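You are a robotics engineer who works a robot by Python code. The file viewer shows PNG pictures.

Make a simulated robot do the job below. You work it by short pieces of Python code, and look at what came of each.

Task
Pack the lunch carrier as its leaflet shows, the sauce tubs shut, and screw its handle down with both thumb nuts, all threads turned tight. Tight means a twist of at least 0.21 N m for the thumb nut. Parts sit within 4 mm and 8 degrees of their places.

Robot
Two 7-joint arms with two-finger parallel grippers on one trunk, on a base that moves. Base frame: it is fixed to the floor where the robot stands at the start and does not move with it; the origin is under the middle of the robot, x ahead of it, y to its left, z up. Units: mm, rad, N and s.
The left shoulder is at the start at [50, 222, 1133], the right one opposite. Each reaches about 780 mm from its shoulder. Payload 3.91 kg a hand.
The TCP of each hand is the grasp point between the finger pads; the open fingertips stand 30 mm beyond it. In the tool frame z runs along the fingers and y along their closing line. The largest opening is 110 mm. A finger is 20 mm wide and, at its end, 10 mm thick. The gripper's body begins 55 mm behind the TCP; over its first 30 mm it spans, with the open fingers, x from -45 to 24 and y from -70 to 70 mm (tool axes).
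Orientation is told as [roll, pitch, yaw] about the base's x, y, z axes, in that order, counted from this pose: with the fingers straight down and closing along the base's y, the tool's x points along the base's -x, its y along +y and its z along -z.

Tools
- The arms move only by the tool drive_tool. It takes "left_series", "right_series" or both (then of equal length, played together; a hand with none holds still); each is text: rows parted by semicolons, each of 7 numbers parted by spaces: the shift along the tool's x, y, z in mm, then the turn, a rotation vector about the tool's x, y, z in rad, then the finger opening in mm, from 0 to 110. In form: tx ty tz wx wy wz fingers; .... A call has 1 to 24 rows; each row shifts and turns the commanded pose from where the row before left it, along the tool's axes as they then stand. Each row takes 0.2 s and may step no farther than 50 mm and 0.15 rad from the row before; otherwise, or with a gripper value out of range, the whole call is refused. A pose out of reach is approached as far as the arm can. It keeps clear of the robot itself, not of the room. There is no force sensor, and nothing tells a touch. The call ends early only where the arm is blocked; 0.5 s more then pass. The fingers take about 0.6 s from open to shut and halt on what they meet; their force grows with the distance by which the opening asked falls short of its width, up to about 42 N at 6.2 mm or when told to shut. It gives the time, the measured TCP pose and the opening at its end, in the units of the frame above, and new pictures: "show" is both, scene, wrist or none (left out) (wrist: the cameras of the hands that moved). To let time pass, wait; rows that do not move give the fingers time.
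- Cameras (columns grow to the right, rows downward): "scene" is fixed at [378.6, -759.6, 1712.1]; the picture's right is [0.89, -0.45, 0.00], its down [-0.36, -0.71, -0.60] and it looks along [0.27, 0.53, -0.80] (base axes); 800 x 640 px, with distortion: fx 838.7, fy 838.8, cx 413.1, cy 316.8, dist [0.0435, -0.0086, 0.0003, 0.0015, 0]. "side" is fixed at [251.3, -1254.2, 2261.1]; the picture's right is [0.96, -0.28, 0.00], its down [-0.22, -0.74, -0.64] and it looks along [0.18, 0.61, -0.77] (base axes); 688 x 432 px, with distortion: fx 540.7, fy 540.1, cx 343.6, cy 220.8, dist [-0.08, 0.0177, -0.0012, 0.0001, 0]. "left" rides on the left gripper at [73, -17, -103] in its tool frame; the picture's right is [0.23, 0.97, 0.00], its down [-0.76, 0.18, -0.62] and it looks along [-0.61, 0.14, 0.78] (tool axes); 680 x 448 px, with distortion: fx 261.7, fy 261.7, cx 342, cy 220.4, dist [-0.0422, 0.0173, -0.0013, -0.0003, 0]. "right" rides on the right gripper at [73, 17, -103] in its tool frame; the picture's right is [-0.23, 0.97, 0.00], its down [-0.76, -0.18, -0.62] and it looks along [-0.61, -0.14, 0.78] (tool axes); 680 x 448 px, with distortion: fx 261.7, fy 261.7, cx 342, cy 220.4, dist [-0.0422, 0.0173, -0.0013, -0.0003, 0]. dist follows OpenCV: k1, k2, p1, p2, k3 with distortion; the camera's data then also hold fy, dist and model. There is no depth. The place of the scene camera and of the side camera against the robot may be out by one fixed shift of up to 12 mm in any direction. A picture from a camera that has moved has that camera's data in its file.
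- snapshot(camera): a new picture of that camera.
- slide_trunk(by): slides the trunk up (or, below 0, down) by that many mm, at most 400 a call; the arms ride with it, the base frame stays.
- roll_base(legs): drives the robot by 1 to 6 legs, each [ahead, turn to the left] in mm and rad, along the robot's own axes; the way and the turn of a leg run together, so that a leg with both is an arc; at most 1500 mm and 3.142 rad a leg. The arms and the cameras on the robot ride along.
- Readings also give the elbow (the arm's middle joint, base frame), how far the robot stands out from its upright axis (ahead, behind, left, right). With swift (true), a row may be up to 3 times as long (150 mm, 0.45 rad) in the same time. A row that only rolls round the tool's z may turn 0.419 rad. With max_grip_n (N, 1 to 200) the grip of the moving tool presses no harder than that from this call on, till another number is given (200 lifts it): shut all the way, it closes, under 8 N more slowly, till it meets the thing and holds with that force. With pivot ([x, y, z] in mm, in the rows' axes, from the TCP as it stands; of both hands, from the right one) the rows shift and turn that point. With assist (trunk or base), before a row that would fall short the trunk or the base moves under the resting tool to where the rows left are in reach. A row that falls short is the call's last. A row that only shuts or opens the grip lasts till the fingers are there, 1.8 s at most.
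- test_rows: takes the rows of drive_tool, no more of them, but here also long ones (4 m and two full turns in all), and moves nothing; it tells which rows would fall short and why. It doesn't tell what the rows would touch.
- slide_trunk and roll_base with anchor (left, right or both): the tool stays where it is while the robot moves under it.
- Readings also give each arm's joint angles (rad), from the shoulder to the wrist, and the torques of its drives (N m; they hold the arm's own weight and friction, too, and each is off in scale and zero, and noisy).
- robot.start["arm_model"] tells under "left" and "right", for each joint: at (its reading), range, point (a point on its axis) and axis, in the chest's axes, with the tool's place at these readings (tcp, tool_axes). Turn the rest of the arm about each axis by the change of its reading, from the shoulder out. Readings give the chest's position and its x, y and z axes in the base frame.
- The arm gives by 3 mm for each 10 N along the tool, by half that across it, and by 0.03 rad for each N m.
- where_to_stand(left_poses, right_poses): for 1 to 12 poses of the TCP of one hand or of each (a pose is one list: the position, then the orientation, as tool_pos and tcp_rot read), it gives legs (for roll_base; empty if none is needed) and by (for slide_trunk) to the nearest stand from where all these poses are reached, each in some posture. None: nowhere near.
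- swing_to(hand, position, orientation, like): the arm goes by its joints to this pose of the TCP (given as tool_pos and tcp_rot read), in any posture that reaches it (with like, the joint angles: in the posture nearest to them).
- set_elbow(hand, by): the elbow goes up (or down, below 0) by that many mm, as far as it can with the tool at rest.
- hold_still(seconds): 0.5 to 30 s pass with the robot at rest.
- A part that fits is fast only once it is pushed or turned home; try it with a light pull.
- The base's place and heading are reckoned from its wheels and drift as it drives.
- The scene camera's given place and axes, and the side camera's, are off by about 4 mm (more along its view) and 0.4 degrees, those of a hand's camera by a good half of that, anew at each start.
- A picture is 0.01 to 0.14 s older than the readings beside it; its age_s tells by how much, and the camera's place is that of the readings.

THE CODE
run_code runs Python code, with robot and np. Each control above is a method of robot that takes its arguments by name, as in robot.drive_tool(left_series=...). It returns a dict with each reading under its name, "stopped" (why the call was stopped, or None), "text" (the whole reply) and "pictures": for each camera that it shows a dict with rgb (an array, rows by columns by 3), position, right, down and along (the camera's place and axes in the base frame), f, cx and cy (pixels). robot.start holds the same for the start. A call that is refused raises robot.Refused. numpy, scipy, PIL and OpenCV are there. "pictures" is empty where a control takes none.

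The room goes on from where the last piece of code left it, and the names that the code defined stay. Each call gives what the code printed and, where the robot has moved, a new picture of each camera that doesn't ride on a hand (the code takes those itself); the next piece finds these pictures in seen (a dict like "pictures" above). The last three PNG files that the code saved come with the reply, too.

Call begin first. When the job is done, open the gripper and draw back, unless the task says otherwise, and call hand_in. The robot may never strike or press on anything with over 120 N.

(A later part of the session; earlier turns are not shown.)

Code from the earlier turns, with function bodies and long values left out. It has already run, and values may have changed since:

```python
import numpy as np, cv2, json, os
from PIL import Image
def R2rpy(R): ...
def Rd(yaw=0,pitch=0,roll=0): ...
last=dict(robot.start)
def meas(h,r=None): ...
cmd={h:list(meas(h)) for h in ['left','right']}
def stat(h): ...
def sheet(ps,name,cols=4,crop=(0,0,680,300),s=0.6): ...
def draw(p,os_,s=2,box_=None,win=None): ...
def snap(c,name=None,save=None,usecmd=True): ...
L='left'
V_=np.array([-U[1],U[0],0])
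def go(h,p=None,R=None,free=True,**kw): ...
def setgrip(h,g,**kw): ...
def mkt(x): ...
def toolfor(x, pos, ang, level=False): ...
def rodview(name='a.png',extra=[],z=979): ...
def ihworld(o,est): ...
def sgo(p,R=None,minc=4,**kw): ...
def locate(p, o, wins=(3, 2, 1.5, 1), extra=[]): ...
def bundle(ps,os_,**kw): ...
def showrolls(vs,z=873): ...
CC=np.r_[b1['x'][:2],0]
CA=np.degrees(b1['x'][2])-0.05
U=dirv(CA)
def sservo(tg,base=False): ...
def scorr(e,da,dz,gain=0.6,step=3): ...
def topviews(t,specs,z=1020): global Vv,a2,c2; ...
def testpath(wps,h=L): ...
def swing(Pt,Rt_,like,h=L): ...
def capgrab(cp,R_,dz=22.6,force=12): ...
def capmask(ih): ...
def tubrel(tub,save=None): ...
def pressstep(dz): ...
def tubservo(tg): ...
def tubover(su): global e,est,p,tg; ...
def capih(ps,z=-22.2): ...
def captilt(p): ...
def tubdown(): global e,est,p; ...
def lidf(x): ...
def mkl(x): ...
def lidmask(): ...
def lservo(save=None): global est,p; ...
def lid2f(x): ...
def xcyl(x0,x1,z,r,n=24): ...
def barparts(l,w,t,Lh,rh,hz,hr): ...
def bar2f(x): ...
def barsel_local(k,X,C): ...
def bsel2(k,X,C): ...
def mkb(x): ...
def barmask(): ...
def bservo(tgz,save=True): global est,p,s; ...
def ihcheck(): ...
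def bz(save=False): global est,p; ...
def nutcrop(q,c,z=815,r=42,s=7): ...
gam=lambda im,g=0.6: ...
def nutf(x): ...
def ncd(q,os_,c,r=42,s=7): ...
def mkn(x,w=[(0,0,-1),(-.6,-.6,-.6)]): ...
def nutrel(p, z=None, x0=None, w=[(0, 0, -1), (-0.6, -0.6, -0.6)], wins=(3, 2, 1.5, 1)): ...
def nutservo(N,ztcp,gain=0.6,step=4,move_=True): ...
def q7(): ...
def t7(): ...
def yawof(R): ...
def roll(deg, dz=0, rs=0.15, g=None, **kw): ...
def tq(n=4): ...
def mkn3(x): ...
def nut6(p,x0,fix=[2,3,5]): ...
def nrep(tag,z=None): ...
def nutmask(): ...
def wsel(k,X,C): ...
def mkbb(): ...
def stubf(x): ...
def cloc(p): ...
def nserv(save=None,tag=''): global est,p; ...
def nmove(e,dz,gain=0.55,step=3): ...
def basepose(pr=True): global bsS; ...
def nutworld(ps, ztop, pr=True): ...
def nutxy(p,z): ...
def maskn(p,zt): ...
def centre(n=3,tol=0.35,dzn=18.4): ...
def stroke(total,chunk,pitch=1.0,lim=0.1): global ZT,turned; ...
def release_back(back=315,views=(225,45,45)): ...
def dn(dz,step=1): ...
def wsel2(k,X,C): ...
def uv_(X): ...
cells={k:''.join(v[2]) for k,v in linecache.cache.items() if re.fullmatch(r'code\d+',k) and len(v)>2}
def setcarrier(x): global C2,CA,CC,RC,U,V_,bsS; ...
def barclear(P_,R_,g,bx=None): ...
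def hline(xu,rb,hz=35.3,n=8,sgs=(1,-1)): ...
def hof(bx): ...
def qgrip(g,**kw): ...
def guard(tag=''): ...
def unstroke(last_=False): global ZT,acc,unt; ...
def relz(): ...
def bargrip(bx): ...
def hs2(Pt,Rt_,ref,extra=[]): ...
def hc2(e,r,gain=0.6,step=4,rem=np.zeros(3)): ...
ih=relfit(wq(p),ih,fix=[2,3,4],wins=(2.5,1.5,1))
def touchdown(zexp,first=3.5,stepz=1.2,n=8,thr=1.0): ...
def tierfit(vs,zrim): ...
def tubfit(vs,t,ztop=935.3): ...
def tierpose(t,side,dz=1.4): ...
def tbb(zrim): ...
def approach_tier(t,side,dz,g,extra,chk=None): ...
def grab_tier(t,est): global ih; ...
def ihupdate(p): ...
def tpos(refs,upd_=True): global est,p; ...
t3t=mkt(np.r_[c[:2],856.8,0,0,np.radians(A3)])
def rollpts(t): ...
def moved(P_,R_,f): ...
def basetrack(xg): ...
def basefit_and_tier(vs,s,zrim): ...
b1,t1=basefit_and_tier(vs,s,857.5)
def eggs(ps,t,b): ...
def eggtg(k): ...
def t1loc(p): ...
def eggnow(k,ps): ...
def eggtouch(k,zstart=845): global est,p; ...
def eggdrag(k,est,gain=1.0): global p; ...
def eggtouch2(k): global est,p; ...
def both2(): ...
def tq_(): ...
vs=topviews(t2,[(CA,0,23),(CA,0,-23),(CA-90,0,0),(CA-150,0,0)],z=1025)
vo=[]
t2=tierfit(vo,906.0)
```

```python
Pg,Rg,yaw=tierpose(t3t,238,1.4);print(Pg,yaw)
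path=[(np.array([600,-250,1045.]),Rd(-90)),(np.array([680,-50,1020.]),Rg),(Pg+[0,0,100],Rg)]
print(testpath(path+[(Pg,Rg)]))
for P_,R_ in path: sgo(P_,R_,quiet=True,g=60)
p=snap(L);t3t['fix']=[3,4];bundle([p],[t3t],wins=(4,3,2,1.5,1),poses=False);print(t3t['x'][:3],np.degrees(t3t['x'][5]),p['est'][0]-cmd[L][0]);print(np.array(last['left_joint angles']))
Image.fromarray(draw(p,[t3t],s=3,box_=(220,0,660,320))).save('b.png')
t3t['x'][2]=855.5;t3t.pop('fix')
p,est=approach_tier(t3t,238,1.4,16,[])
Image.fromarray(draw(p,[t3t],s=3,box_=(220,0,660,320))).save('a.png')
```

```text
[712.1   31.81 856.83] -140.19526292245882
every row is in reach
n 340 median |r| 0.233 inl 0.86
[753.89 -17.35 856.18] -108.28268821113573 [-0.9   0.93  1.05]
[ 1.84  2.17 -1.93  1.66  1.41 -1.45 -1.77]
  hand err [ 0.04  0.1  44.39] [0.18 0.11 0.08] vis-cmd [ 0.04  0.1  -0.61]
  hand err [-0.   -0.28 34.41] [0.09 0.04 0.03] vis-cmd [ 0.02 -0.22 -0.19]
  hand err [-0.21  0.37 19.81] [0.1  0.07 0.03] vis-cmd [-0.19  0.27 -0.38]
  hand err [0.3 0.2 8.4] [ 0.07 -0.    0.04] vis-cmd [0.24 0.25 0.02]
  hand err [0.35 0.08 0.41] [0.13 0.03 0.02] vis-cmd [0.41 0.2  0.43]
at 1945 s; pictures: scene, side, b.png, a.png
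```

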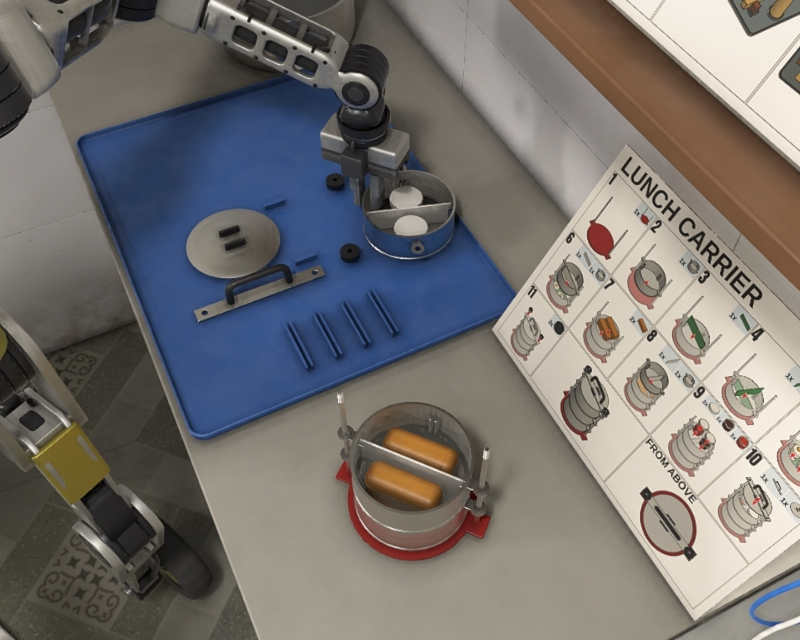

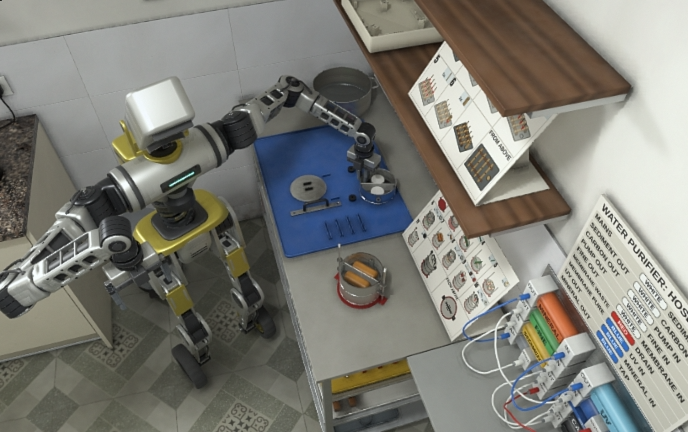

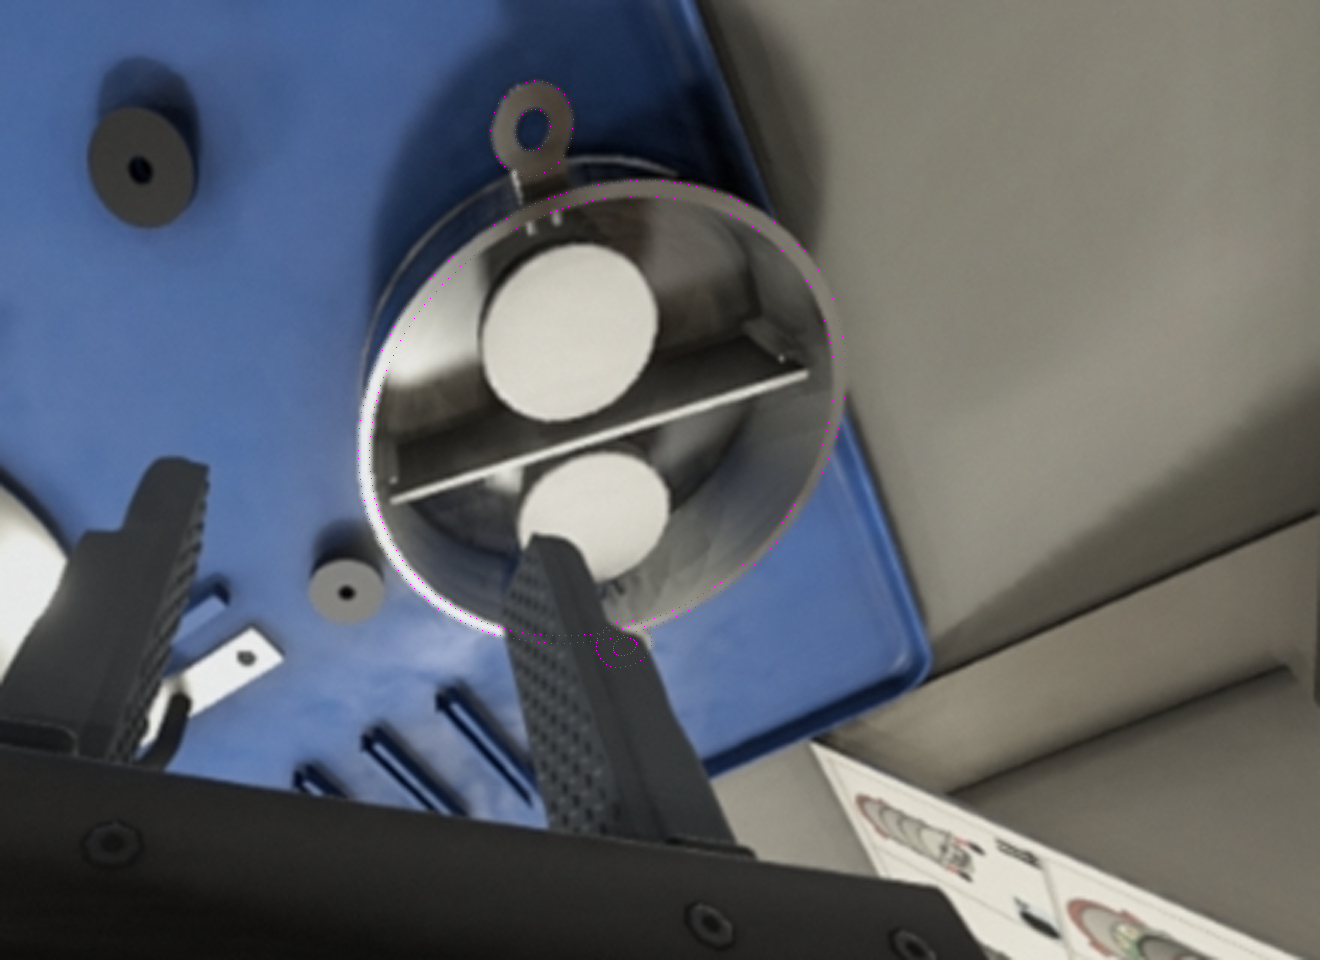

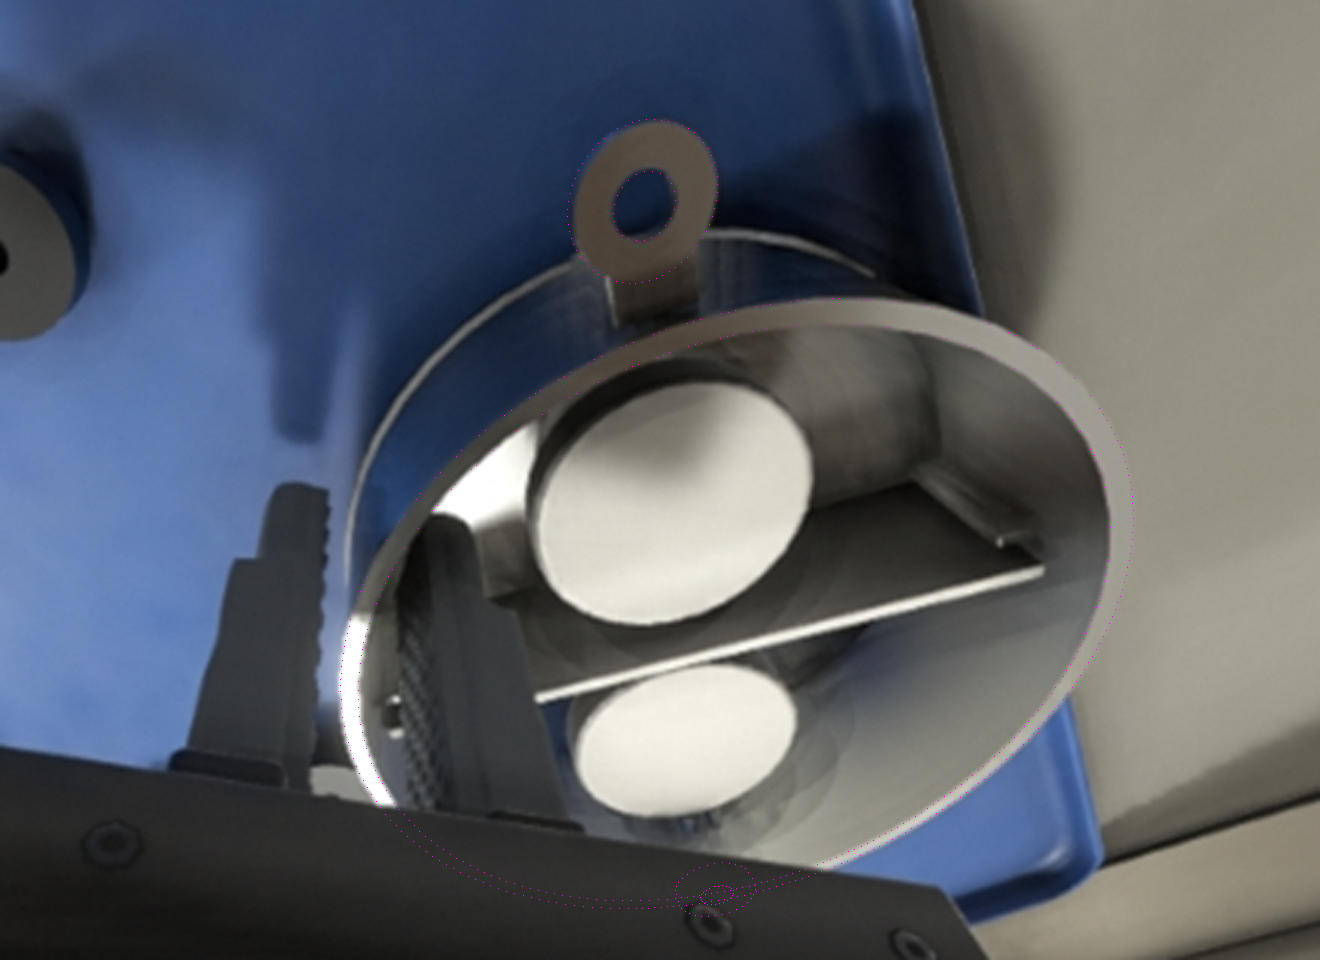

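```python
grab_tier(t3t,est)
dn(-6,step=2);p=snap(L);print(ihupdate(p))
dn(-70,step=8);p=snap(L);print(ihupdate(p),last['left_finger_gap'])
Pt,Rt=toolfor(ih['x'],CC+[0,0,1060],CA,True);print(Pt,np.degrees(R2rpy(Rt)))
path=[(np.array([680,-50,1020.]),cmd[L][1].copy()),(np.array([600,-230,1062.]),Rd(-110)),(Pt,Rt)]
print(testpath(path+[(Pt-[0,0,115],Rt)]))
for P_,R_ in path:
    go(L,P_,R_,quiet=True,step=10,rstep=0.04,free=False);print(np.array(last['left_joint angles']))
print(testpath([(Pt-[0,0,50],Rt),(Pt-[0,0,115],Rt)]))
refs=[tbb(908),t2];d,da=tpos(refs)
```

```text
gap 9.4 
gap 5.3 
gap 3.8 
pre [ 0.34 63.84 -1.67] 31.979700560481383 now [ 0.44 63.77 -0.81] [-0.16 -0.03 31.77]
(array([ 0.62, 63.59, -0.62]), array([-0.25,  0.  , 31.56]))
(array([ 0.69, 63.55, -0.53]), array([-0.35,  0.05, 31.6 ])) 3.8
[ 502.35 -401.4  1060.15] [  0.35  -0.05 -82.49]
every row is in reach
[ 1.81  2.06 -1.76  1.88  1.47 -1.63 -1.47]
[ 1.88  1.56 -1.81  1.99  1.6  -1.63 -0.34]
[ 1.79  0.92 -1.8   1.74  1.69 -1.49  0.5 ]
every row is in reach
tier u -0.21 v 0.61 z 1060.83 da 0.15 tilt [-0.23  0.17] ears v [np.float64(0.8), np.float64(0.4)] vis-cmd [0.25 0.39 0.75] ih (array([ 0.67, 63.66, -0.55]), array([-0.47, -0.11, 31.63]))
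at 1963 s; pictures: scene, side
```

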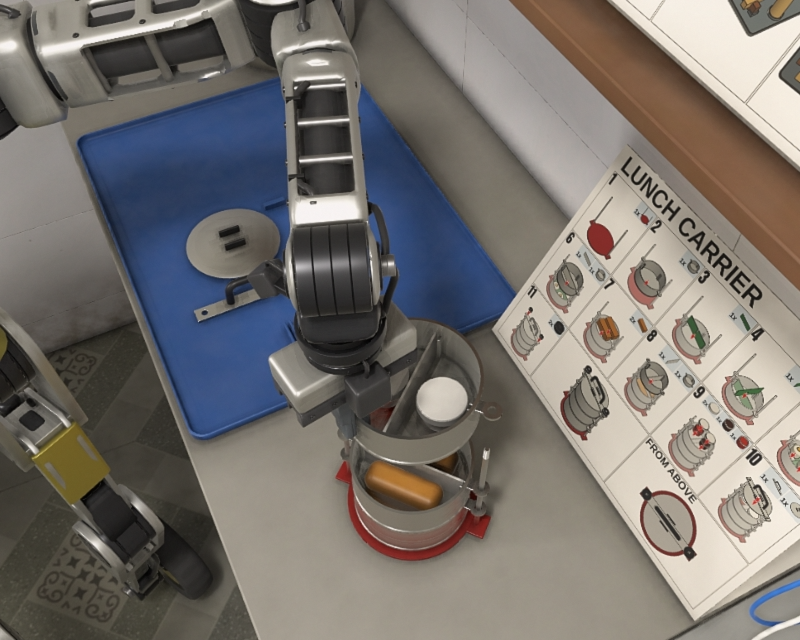

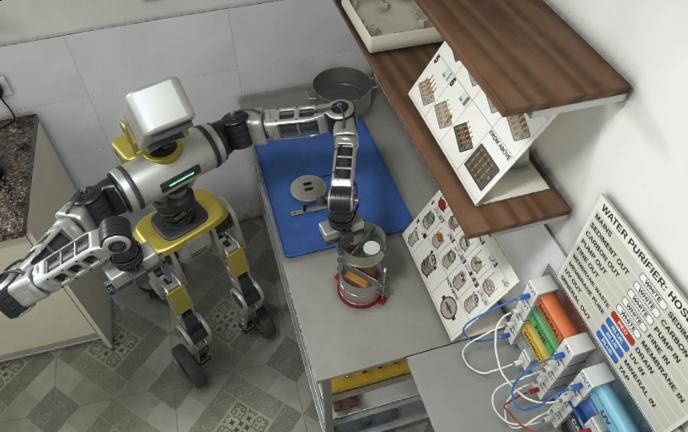

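```python
def both2():
    d,da=tpos(refs)
    import io,contextlib
    with contextlib.redirect_stdout(io.StringIO()): e2,da2=sservo(CC+[0,0,0])
    g_=guard()
    if abs(da2-da)>0.9: da2=da
    m=np.r_[0.5*(d[:2]+e2[:2]),d[2]];print('   scene u %.2f v %.2f | mean u %.2f v %.2f da %.2f'%(e2[:2]@U[:2],e2[:2]@V_[:2],m@U,m@V_,0.5*(da+da2)),'base',g_)
    return m,0.5*(da+da2)
m,dam=d,da
for z in (1030,1010,1001,997):
    scorr(m*[1,1,0],dam,z-m[2],gain=0.55,step=5 if z>1005 else 2);m,dam=both2()
rodview('b.png',[ihworld(ih,est)]);
```

```text
tier u -1.00 v -0.59 z 1030.05 da 0.18 tilt [-0.2   0.22] ears v [np.float64(-0.4), np.float64(-0.9)] vis-cmd [-1.04  0.41  0.98] ih (array([ 0.67, 63.71, -0.64]), array([-0.43, -0.08, 31.63]))
   scene u -0.90 v -0.78 | mean u -0.95 v -0.69 da 0.35 base [-0.02  0.   -0.05]
tier u -0.37 v -0.20 z 1009.69 da 0.19 tilt [-0.29  0.25] ears v [np.float64(0.0), np.float64(-0.5)] vis-cmd [-0.97  0.14  0.68] ih (array([ 0.68, 63.75, -0.65]), array([-0.42, -0.11, 31.65]))
   scene u -0.48 v -0.18 | mean u -0.43 v -0.19 da -0.25 base [-0.03  0.01 -0.06]
tier u -0.15 v -0.86 z 1000.79 da 0.17 tilt [-0.32  0.17] ears v [np.float64(-0.7), np.float64(-1.1)] vis-cmd [-1.66 -0.17  0.51] ih (array([ 0.69, 63.82, -0.74]), array([-0.38, -0.11, 31.63]))
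   scene u -0.37 v -0.46 | mean u -0.26 v -0.66 da 0.07 base [-0.02  0.01 -0.05]
tier u 0.69 v -0.07 z 996.59 da 0.23 tilt [-0.23  0.11] ears v [np.float64(0.2), np.float64(-0.4)] vis-cmd [-0.93 -0.49  0.22] ih (array([ 0.7 , 63.86, -0.83]), array([-0.34, -0.07, 31.64]))
   scene u 0.40 v 0.02 | mean u 0.54 v -0.02 da 0.10 base [-0.02  0.   -0.04]
at 1969 s; pictures: scene, side, a.png, b.png
```

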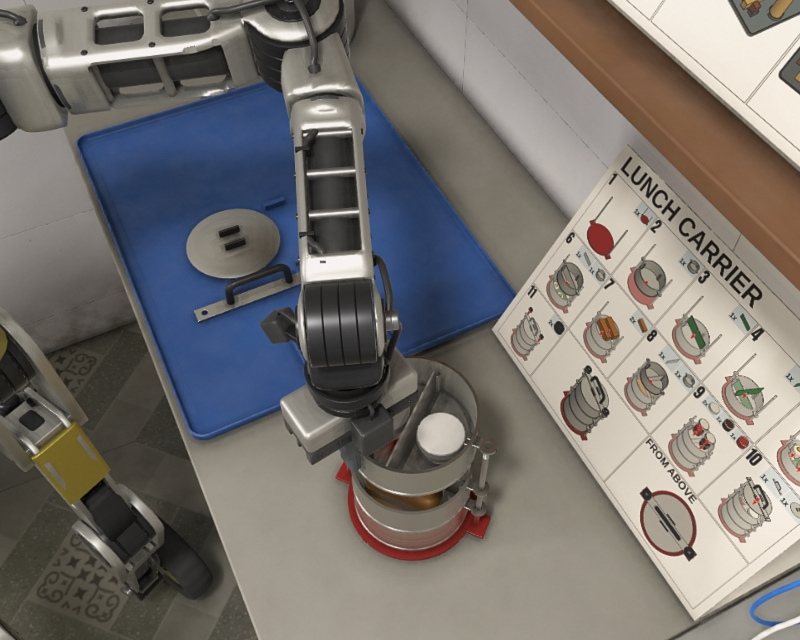

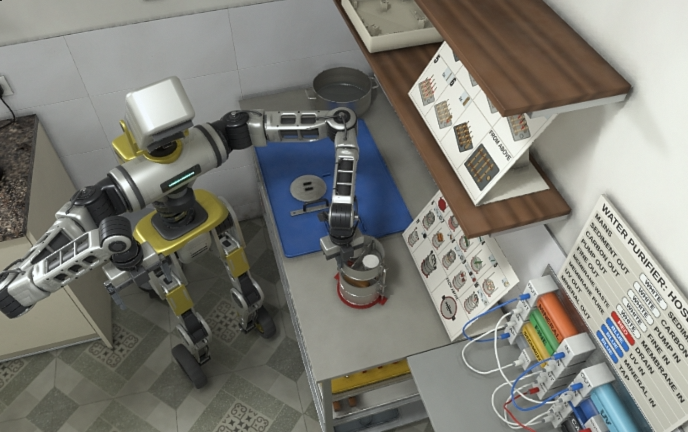

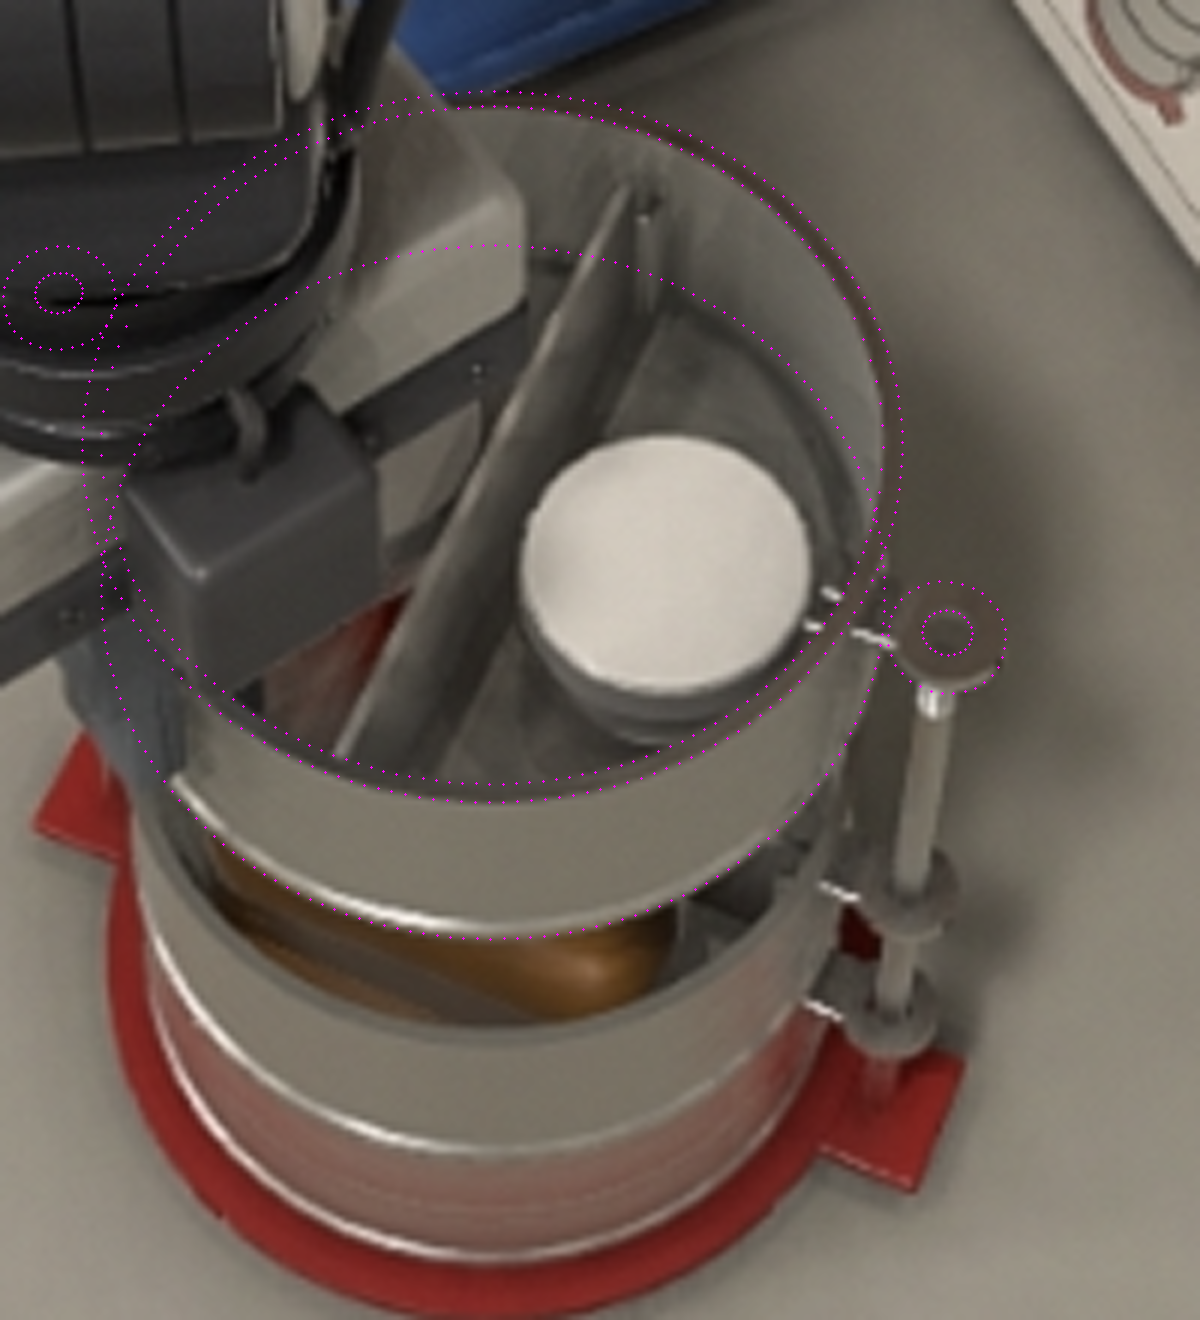

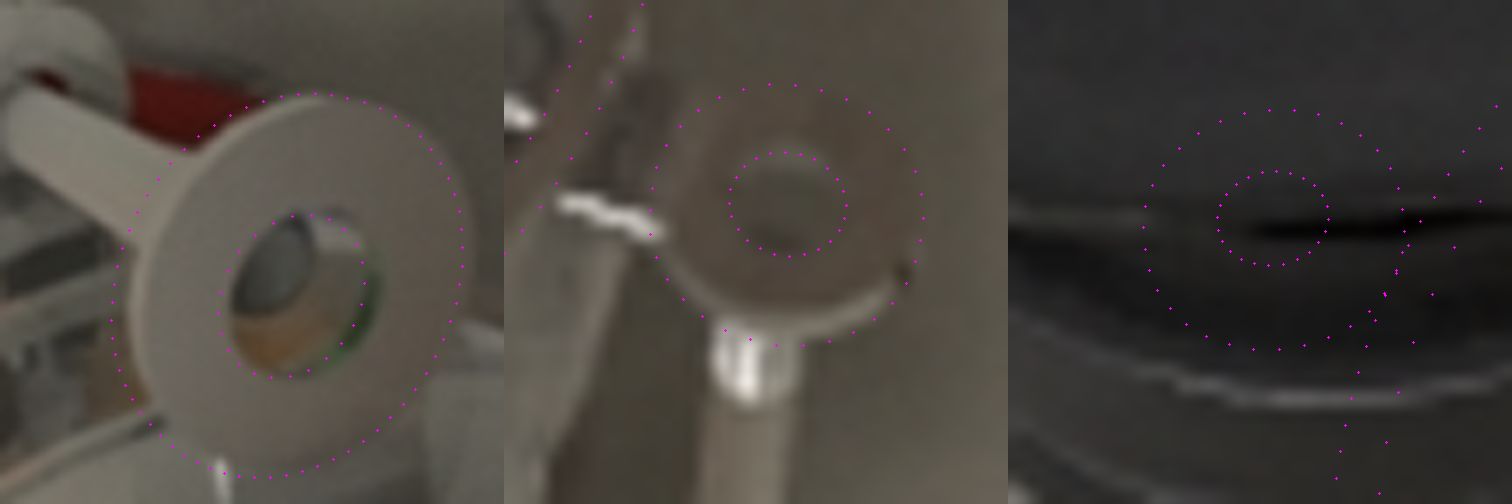

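```python
ih0=ih['x'].copy()
for z in (993,989,985,979,970,961):
    scorr(m*[1,1,0],dam,z-m[2],gain=0.35 if z>990 else 0.25,step=1.5);m,dam=both2()
    assert abs(m[2]-z)<1.6 and np.abs(np.degrees(ih['x'][3:]-ih0[3:])).max()<0.8,(m,ih['x']-ih0)
rodview('b.png',[]);
```

```text
tier u 0.31 v 0.06 z 993.43 da 0.22 tilt [-0.25  0.11] ears v [np.float64(0.3), np.float64(-0.3)] vis-cmd [-1.02 -0.23  0.83] ih (array([ 0.72, 63.93, -0.97]), array([-0.3 , -0.03, 31.66]))
   scene u -0.12 v 0.41 | mean u 0.10 v 0.24 da 0.13 base [-0.02 -0.   -0.04]
tier u -0.00 v 0.40 z 988.63 da 0.22 tilt [-0.28  0.12] ears v [np.float64(0.7), np.float64(0.1)] vis-cmd [-0.94  0.2   0.49] ih (array([ 0.72, 63.97, -0.99]), array([-0.28, -0.06, 31.66]))
   scene u -0.41 v 0.47 | mean u -0.20 v 0.43 da 0.34 base [-0.02  0.   -0.05]
tier u -0.22 v 0.73 z 985.06 da 0.18 tilt [-0.26  0.2 ] ears v [np.float64(1.0), np.float64(0.4)] vis-cmd [-0.68  0.62  0.49] ih (array([ 0.71, 63.89, -0.89]), array([-0.33, -0.07, 31.65]))
   scene u -0.66 v 0.86 | mean u -0.44 v 0.79 da 0.09 base [-0.02  0.   -0.05]
tier u 0.06 v 0.44 z 979.08 da 0.14 tilt [-0.31  0.15] ears v [np.float64(0.6), np.float64(0.2)] vis-cmd [-0.66  0.48  0.52] ih (array([ 0.71, 63.89, -0.91]), array([-0.32, -0.07, 31.64]))
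   scene u -0.42 v 0.86 | mean u -0.18 v 0.65 da 0.09 base [-0.02 -0.01 -0.05]
tier u 0.74 v 0.09 z 970.43 da 0.10 tilt [-0.25  0.14] ears v [np.float64(0.2), np.float64(-0.1)] vis-cmd [-0.34 -0.12  0.86] ih (array([ 0.7 , 63.84, -0.83]), array([-0.35, -0.04, 31.62]))
   scene u 0.36 v 0.42 | mean u 0.55 v 0.25 da 0.25 base [-0.03  0.02 -0.04]
tier u 0.33 v 0.37 z 961.84 da 0.21 tilt [-0.17  0.17] ears v [np.float64(0.6), np.float64(0.1)] vis-cmd [-0.19  0.14  1.66] ih (array([ 0.69, 63.8 , -0.75]), array([-0.39, -0.06, 31.65]))
   scene u -0.36 v 0.80 | mean u -0.01 v 0.59 da 0.21 base [-0.03  0.02 -0.02]
at 1976 s; pictures: scene, side, a.png, b.png
```

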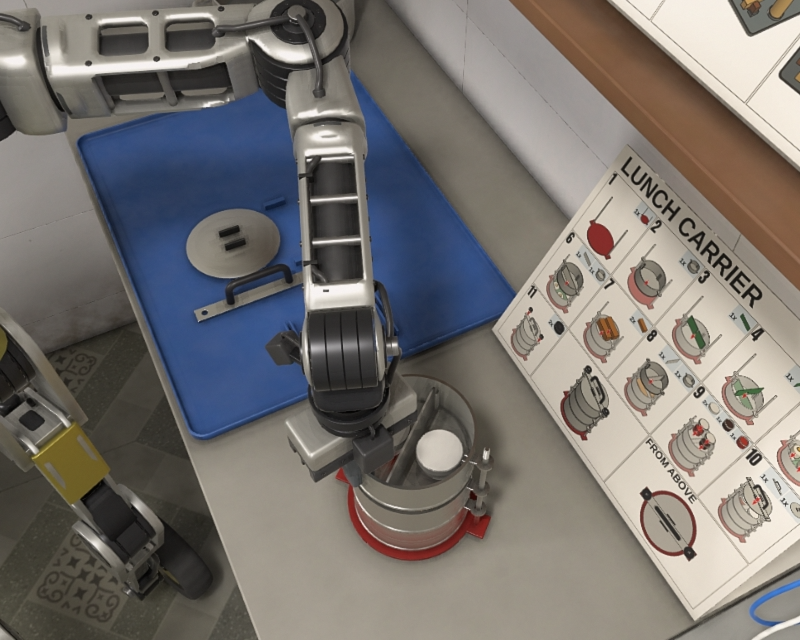

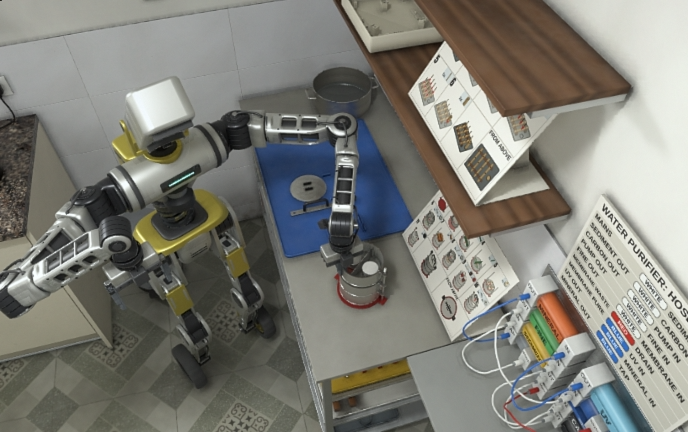

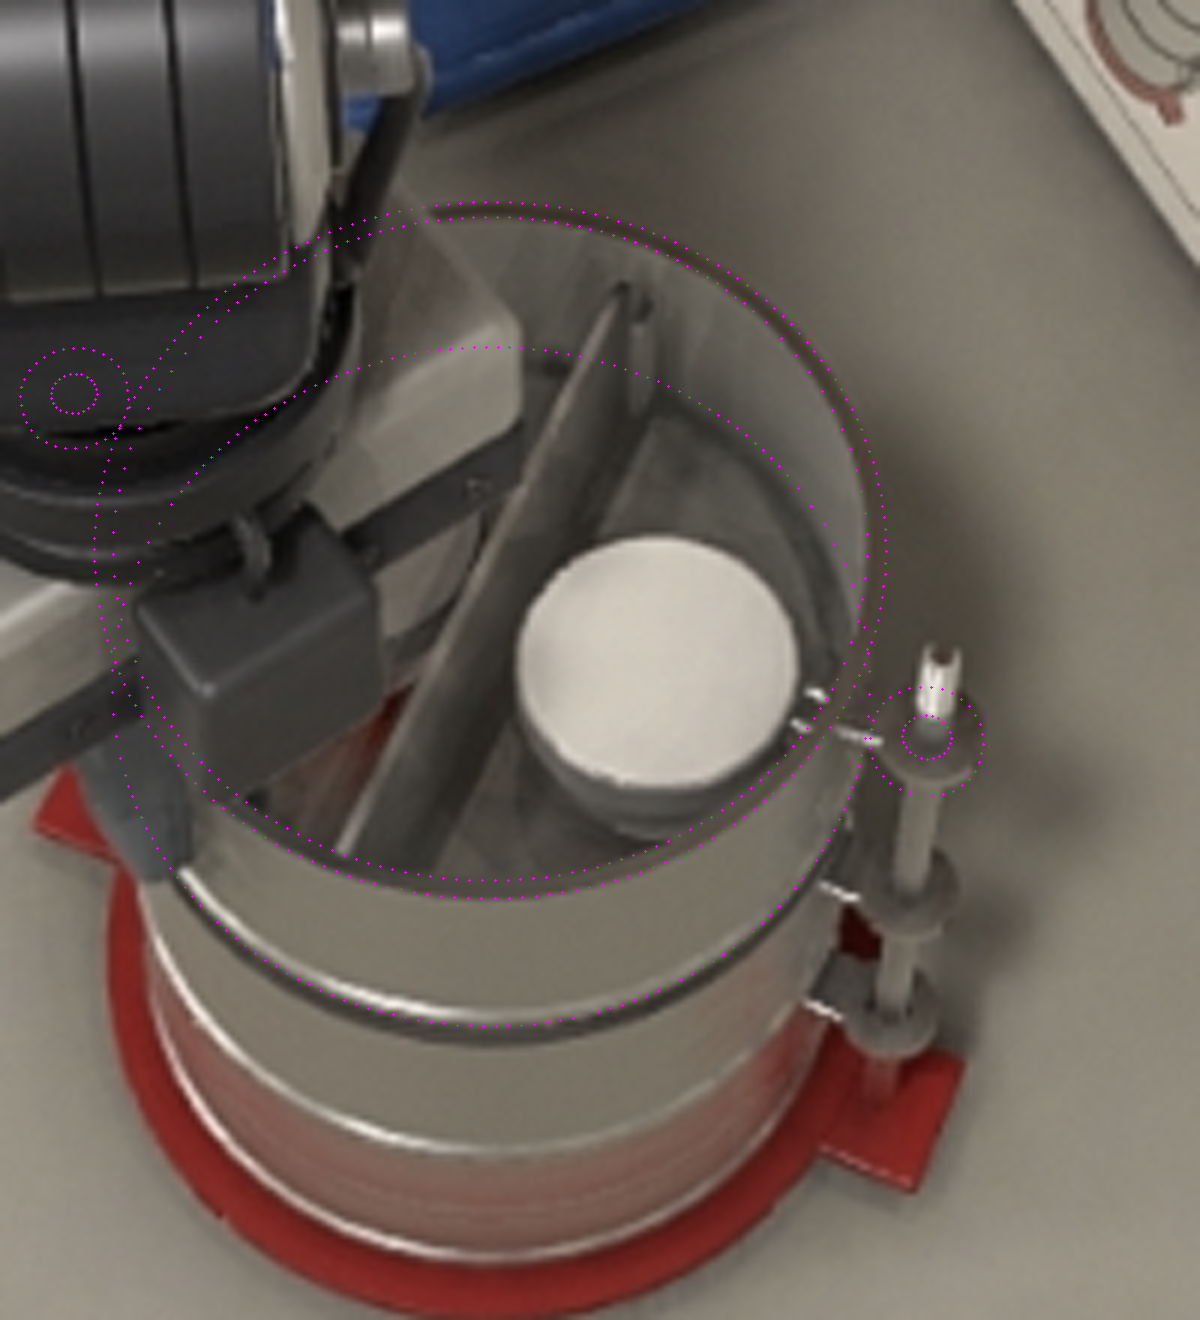

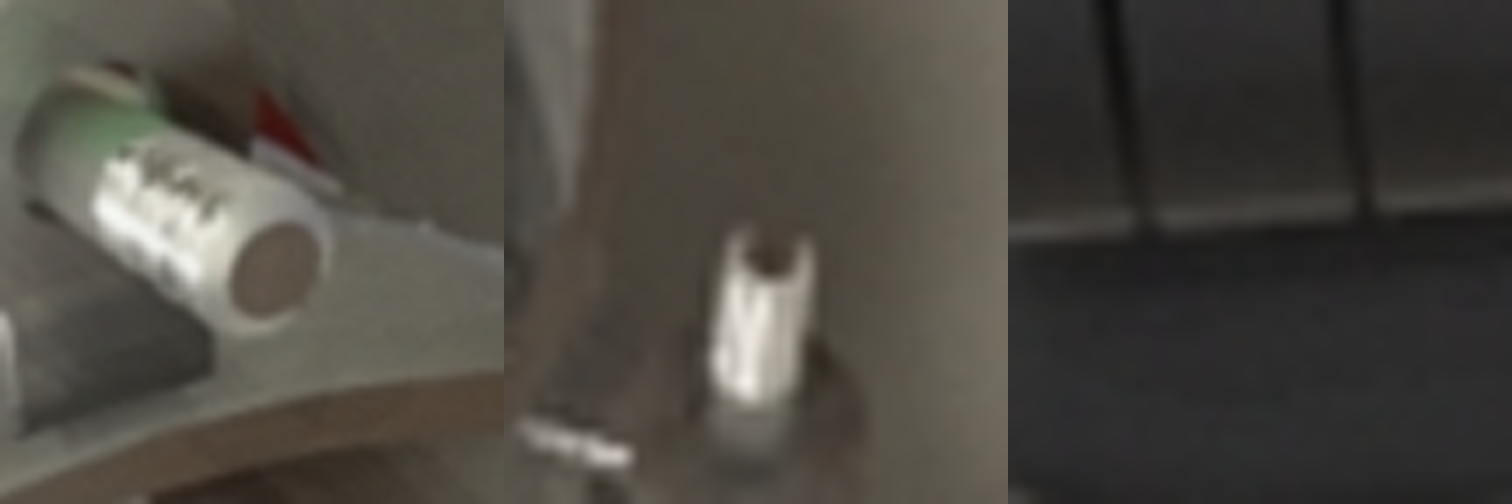

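```python
off2=np.r_[t2['x'][:2]-CC[:2],0]
scorr((m-off2)*[1,1,0],0,958.5-m[2],gain=0.4,step=1.5);d,da=tpos(refs)
lag0=meas(L)[0][2]-cmd[L][0][2]
for i in range(7):
    scorr((d-off2)*[1,1,0],0,-1.3,gain=0.2*(d[2]>957),step=1.3);d,da=tpos(refs);lag=meas(L)[0][2]-cmd[L][0][2]-lag0;print('   lag %.2f'%lag,'meas z',meas(L)[0][2],guard())
    if lag>1.2: break
stat(L)
```

```text
tier u 0.20 v -0.06 z 958.83 da 0.12 tilt [-0.22  0.15] ears v [np.float64(0.1), np.float64(-0.3)] vis-cmd [-0.49  0.22  1.93] ih (array([ 0.69, 63.81, -0.75]), array([-0.4 , -0.07, 31.64]))
tier u 0.24 v -0.12 z 956.98 da 0.14 tilt [-0.22  0.14] ears v [np.float64(0.1), np.float64(-0.3)] vis-cmd [-0.55  0.09  1.44] ih (array([ 0.69, 63.84, -0.79]), array([-0.38, -0.06, 31.64]))
   lag -0.70 meas z 957.5 [-0.02 -0.01 -0.01]
tier u 0.20 v -0.25 z 955.82 da 0.15 tilt [-0.23  0.1 ] ears v [np.float64(-0.1), np.float64(-0.5)] vis-cmd [-0.68  0.01  1.55] ih (array([ 0.69, 63.84, -0.81]), array([-0.38, -0.05, 31.62]))
   lag -1.00 meas z 955.9 [-0.04  0.01 -0.03]
tier u 0.67 v -0.59 z 955.08 da 0.20 tilt [-0.1   0.06] ears v [np.float64(-0.3), np.float64(-0.9)] vis-cmd [-0.53 -0.61  1.97] ih (array([ 0.67, 63.73, -0.65]), array([-0.39,  0.03, 31.65]))
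   lag 0.60 meas z 956.2 [-0.06 -0.02 -0.03]
tier u 0.41 v -0.24 z 954.73 da 0.18 tilt [-0.12  0.09] ears v [np.float64(0.0), np.float64(-0.5)] vis-cmd [-0.44 -0.15  2.97] ih (array([ 0.69, 63.75, -0.67]), array([-0.38,  0.02, 31.64]))
   lag 2.00 meas z 956.3 [-0.06 -0.   -0.05]
left t=1979 pos [ 502.6 -402.   956.3] rpy [  0.34  -0.17 -82.39] gap 3.8 err [-0.09 -0.11  4.28] rerr [-0.12 -0.01  0.42] q [ 1.58  0.88 -1.89  1.68  1.53 -1.26  0.52]
at 1979 s; pictures: scene, side
```

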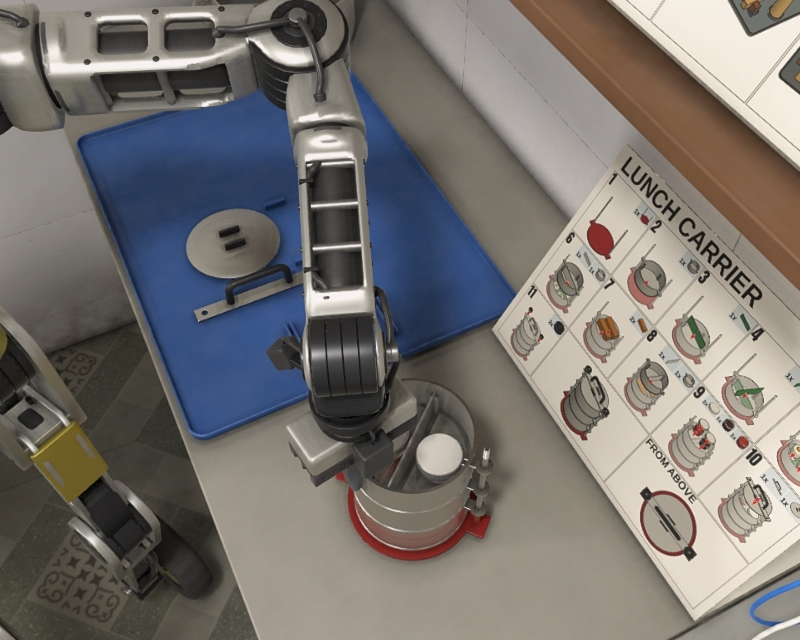

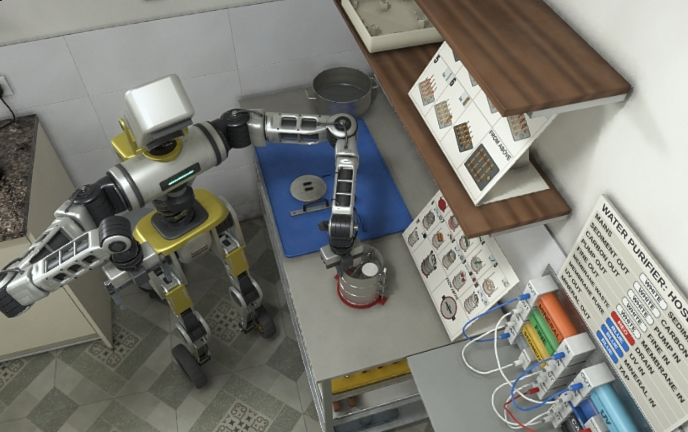

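```python
dn(-1.8,step=1)
setgrip(L,7);setgrip(L,15)
dn(-15,step=3);dn(-30,step=8);print(guard())
sgo([cmd[L][0][0],cmd[L][0][1],1030],quiet=True,step=15)
vo=[]
sgo(CC+[0,0,1030],Rd(CA+45),quiet=True,g=60)
for yaw in (CA+45,CA-45,CA-135):
    sgo(CC+[0,0,1018],Rd(yaw),quiet=True);vo.append(snap(L))
t3=tierfit(vo,954.3)
tb=tubfit(vo,t3)
sheet([draw(q,[t3]+list(tb),s=3,box_=(200,0,500,280)) for q in vo],'a.png',cols=2,s=1)
```

```text
gap 8.1 
gap 14.8 
[-0.03  0.01 -0.07]
n 1221 median |r| 0.167 inl 0.89
tier u,v,z [ -0.22   0.18 952.98] [ 0.04  0.18 -0.29] [array([-0.8, -0.7,  0.4]), array([-0.1, -0.1,  0.1]), array([ 0.3,  0. , -0.1])]
n 83 median |r| 0.125 inl 0.98
tub u,v -27.76 0.23 vs base -27.97 0.55 top 935.1754219488987
n 64 median |r| 0.146 inl 0.94
tub u,v 31.20 -2.24 vs base 30.97 -2.21 top 935.4700763510776
at 1994 s; pictures: scene, side, a.png
```

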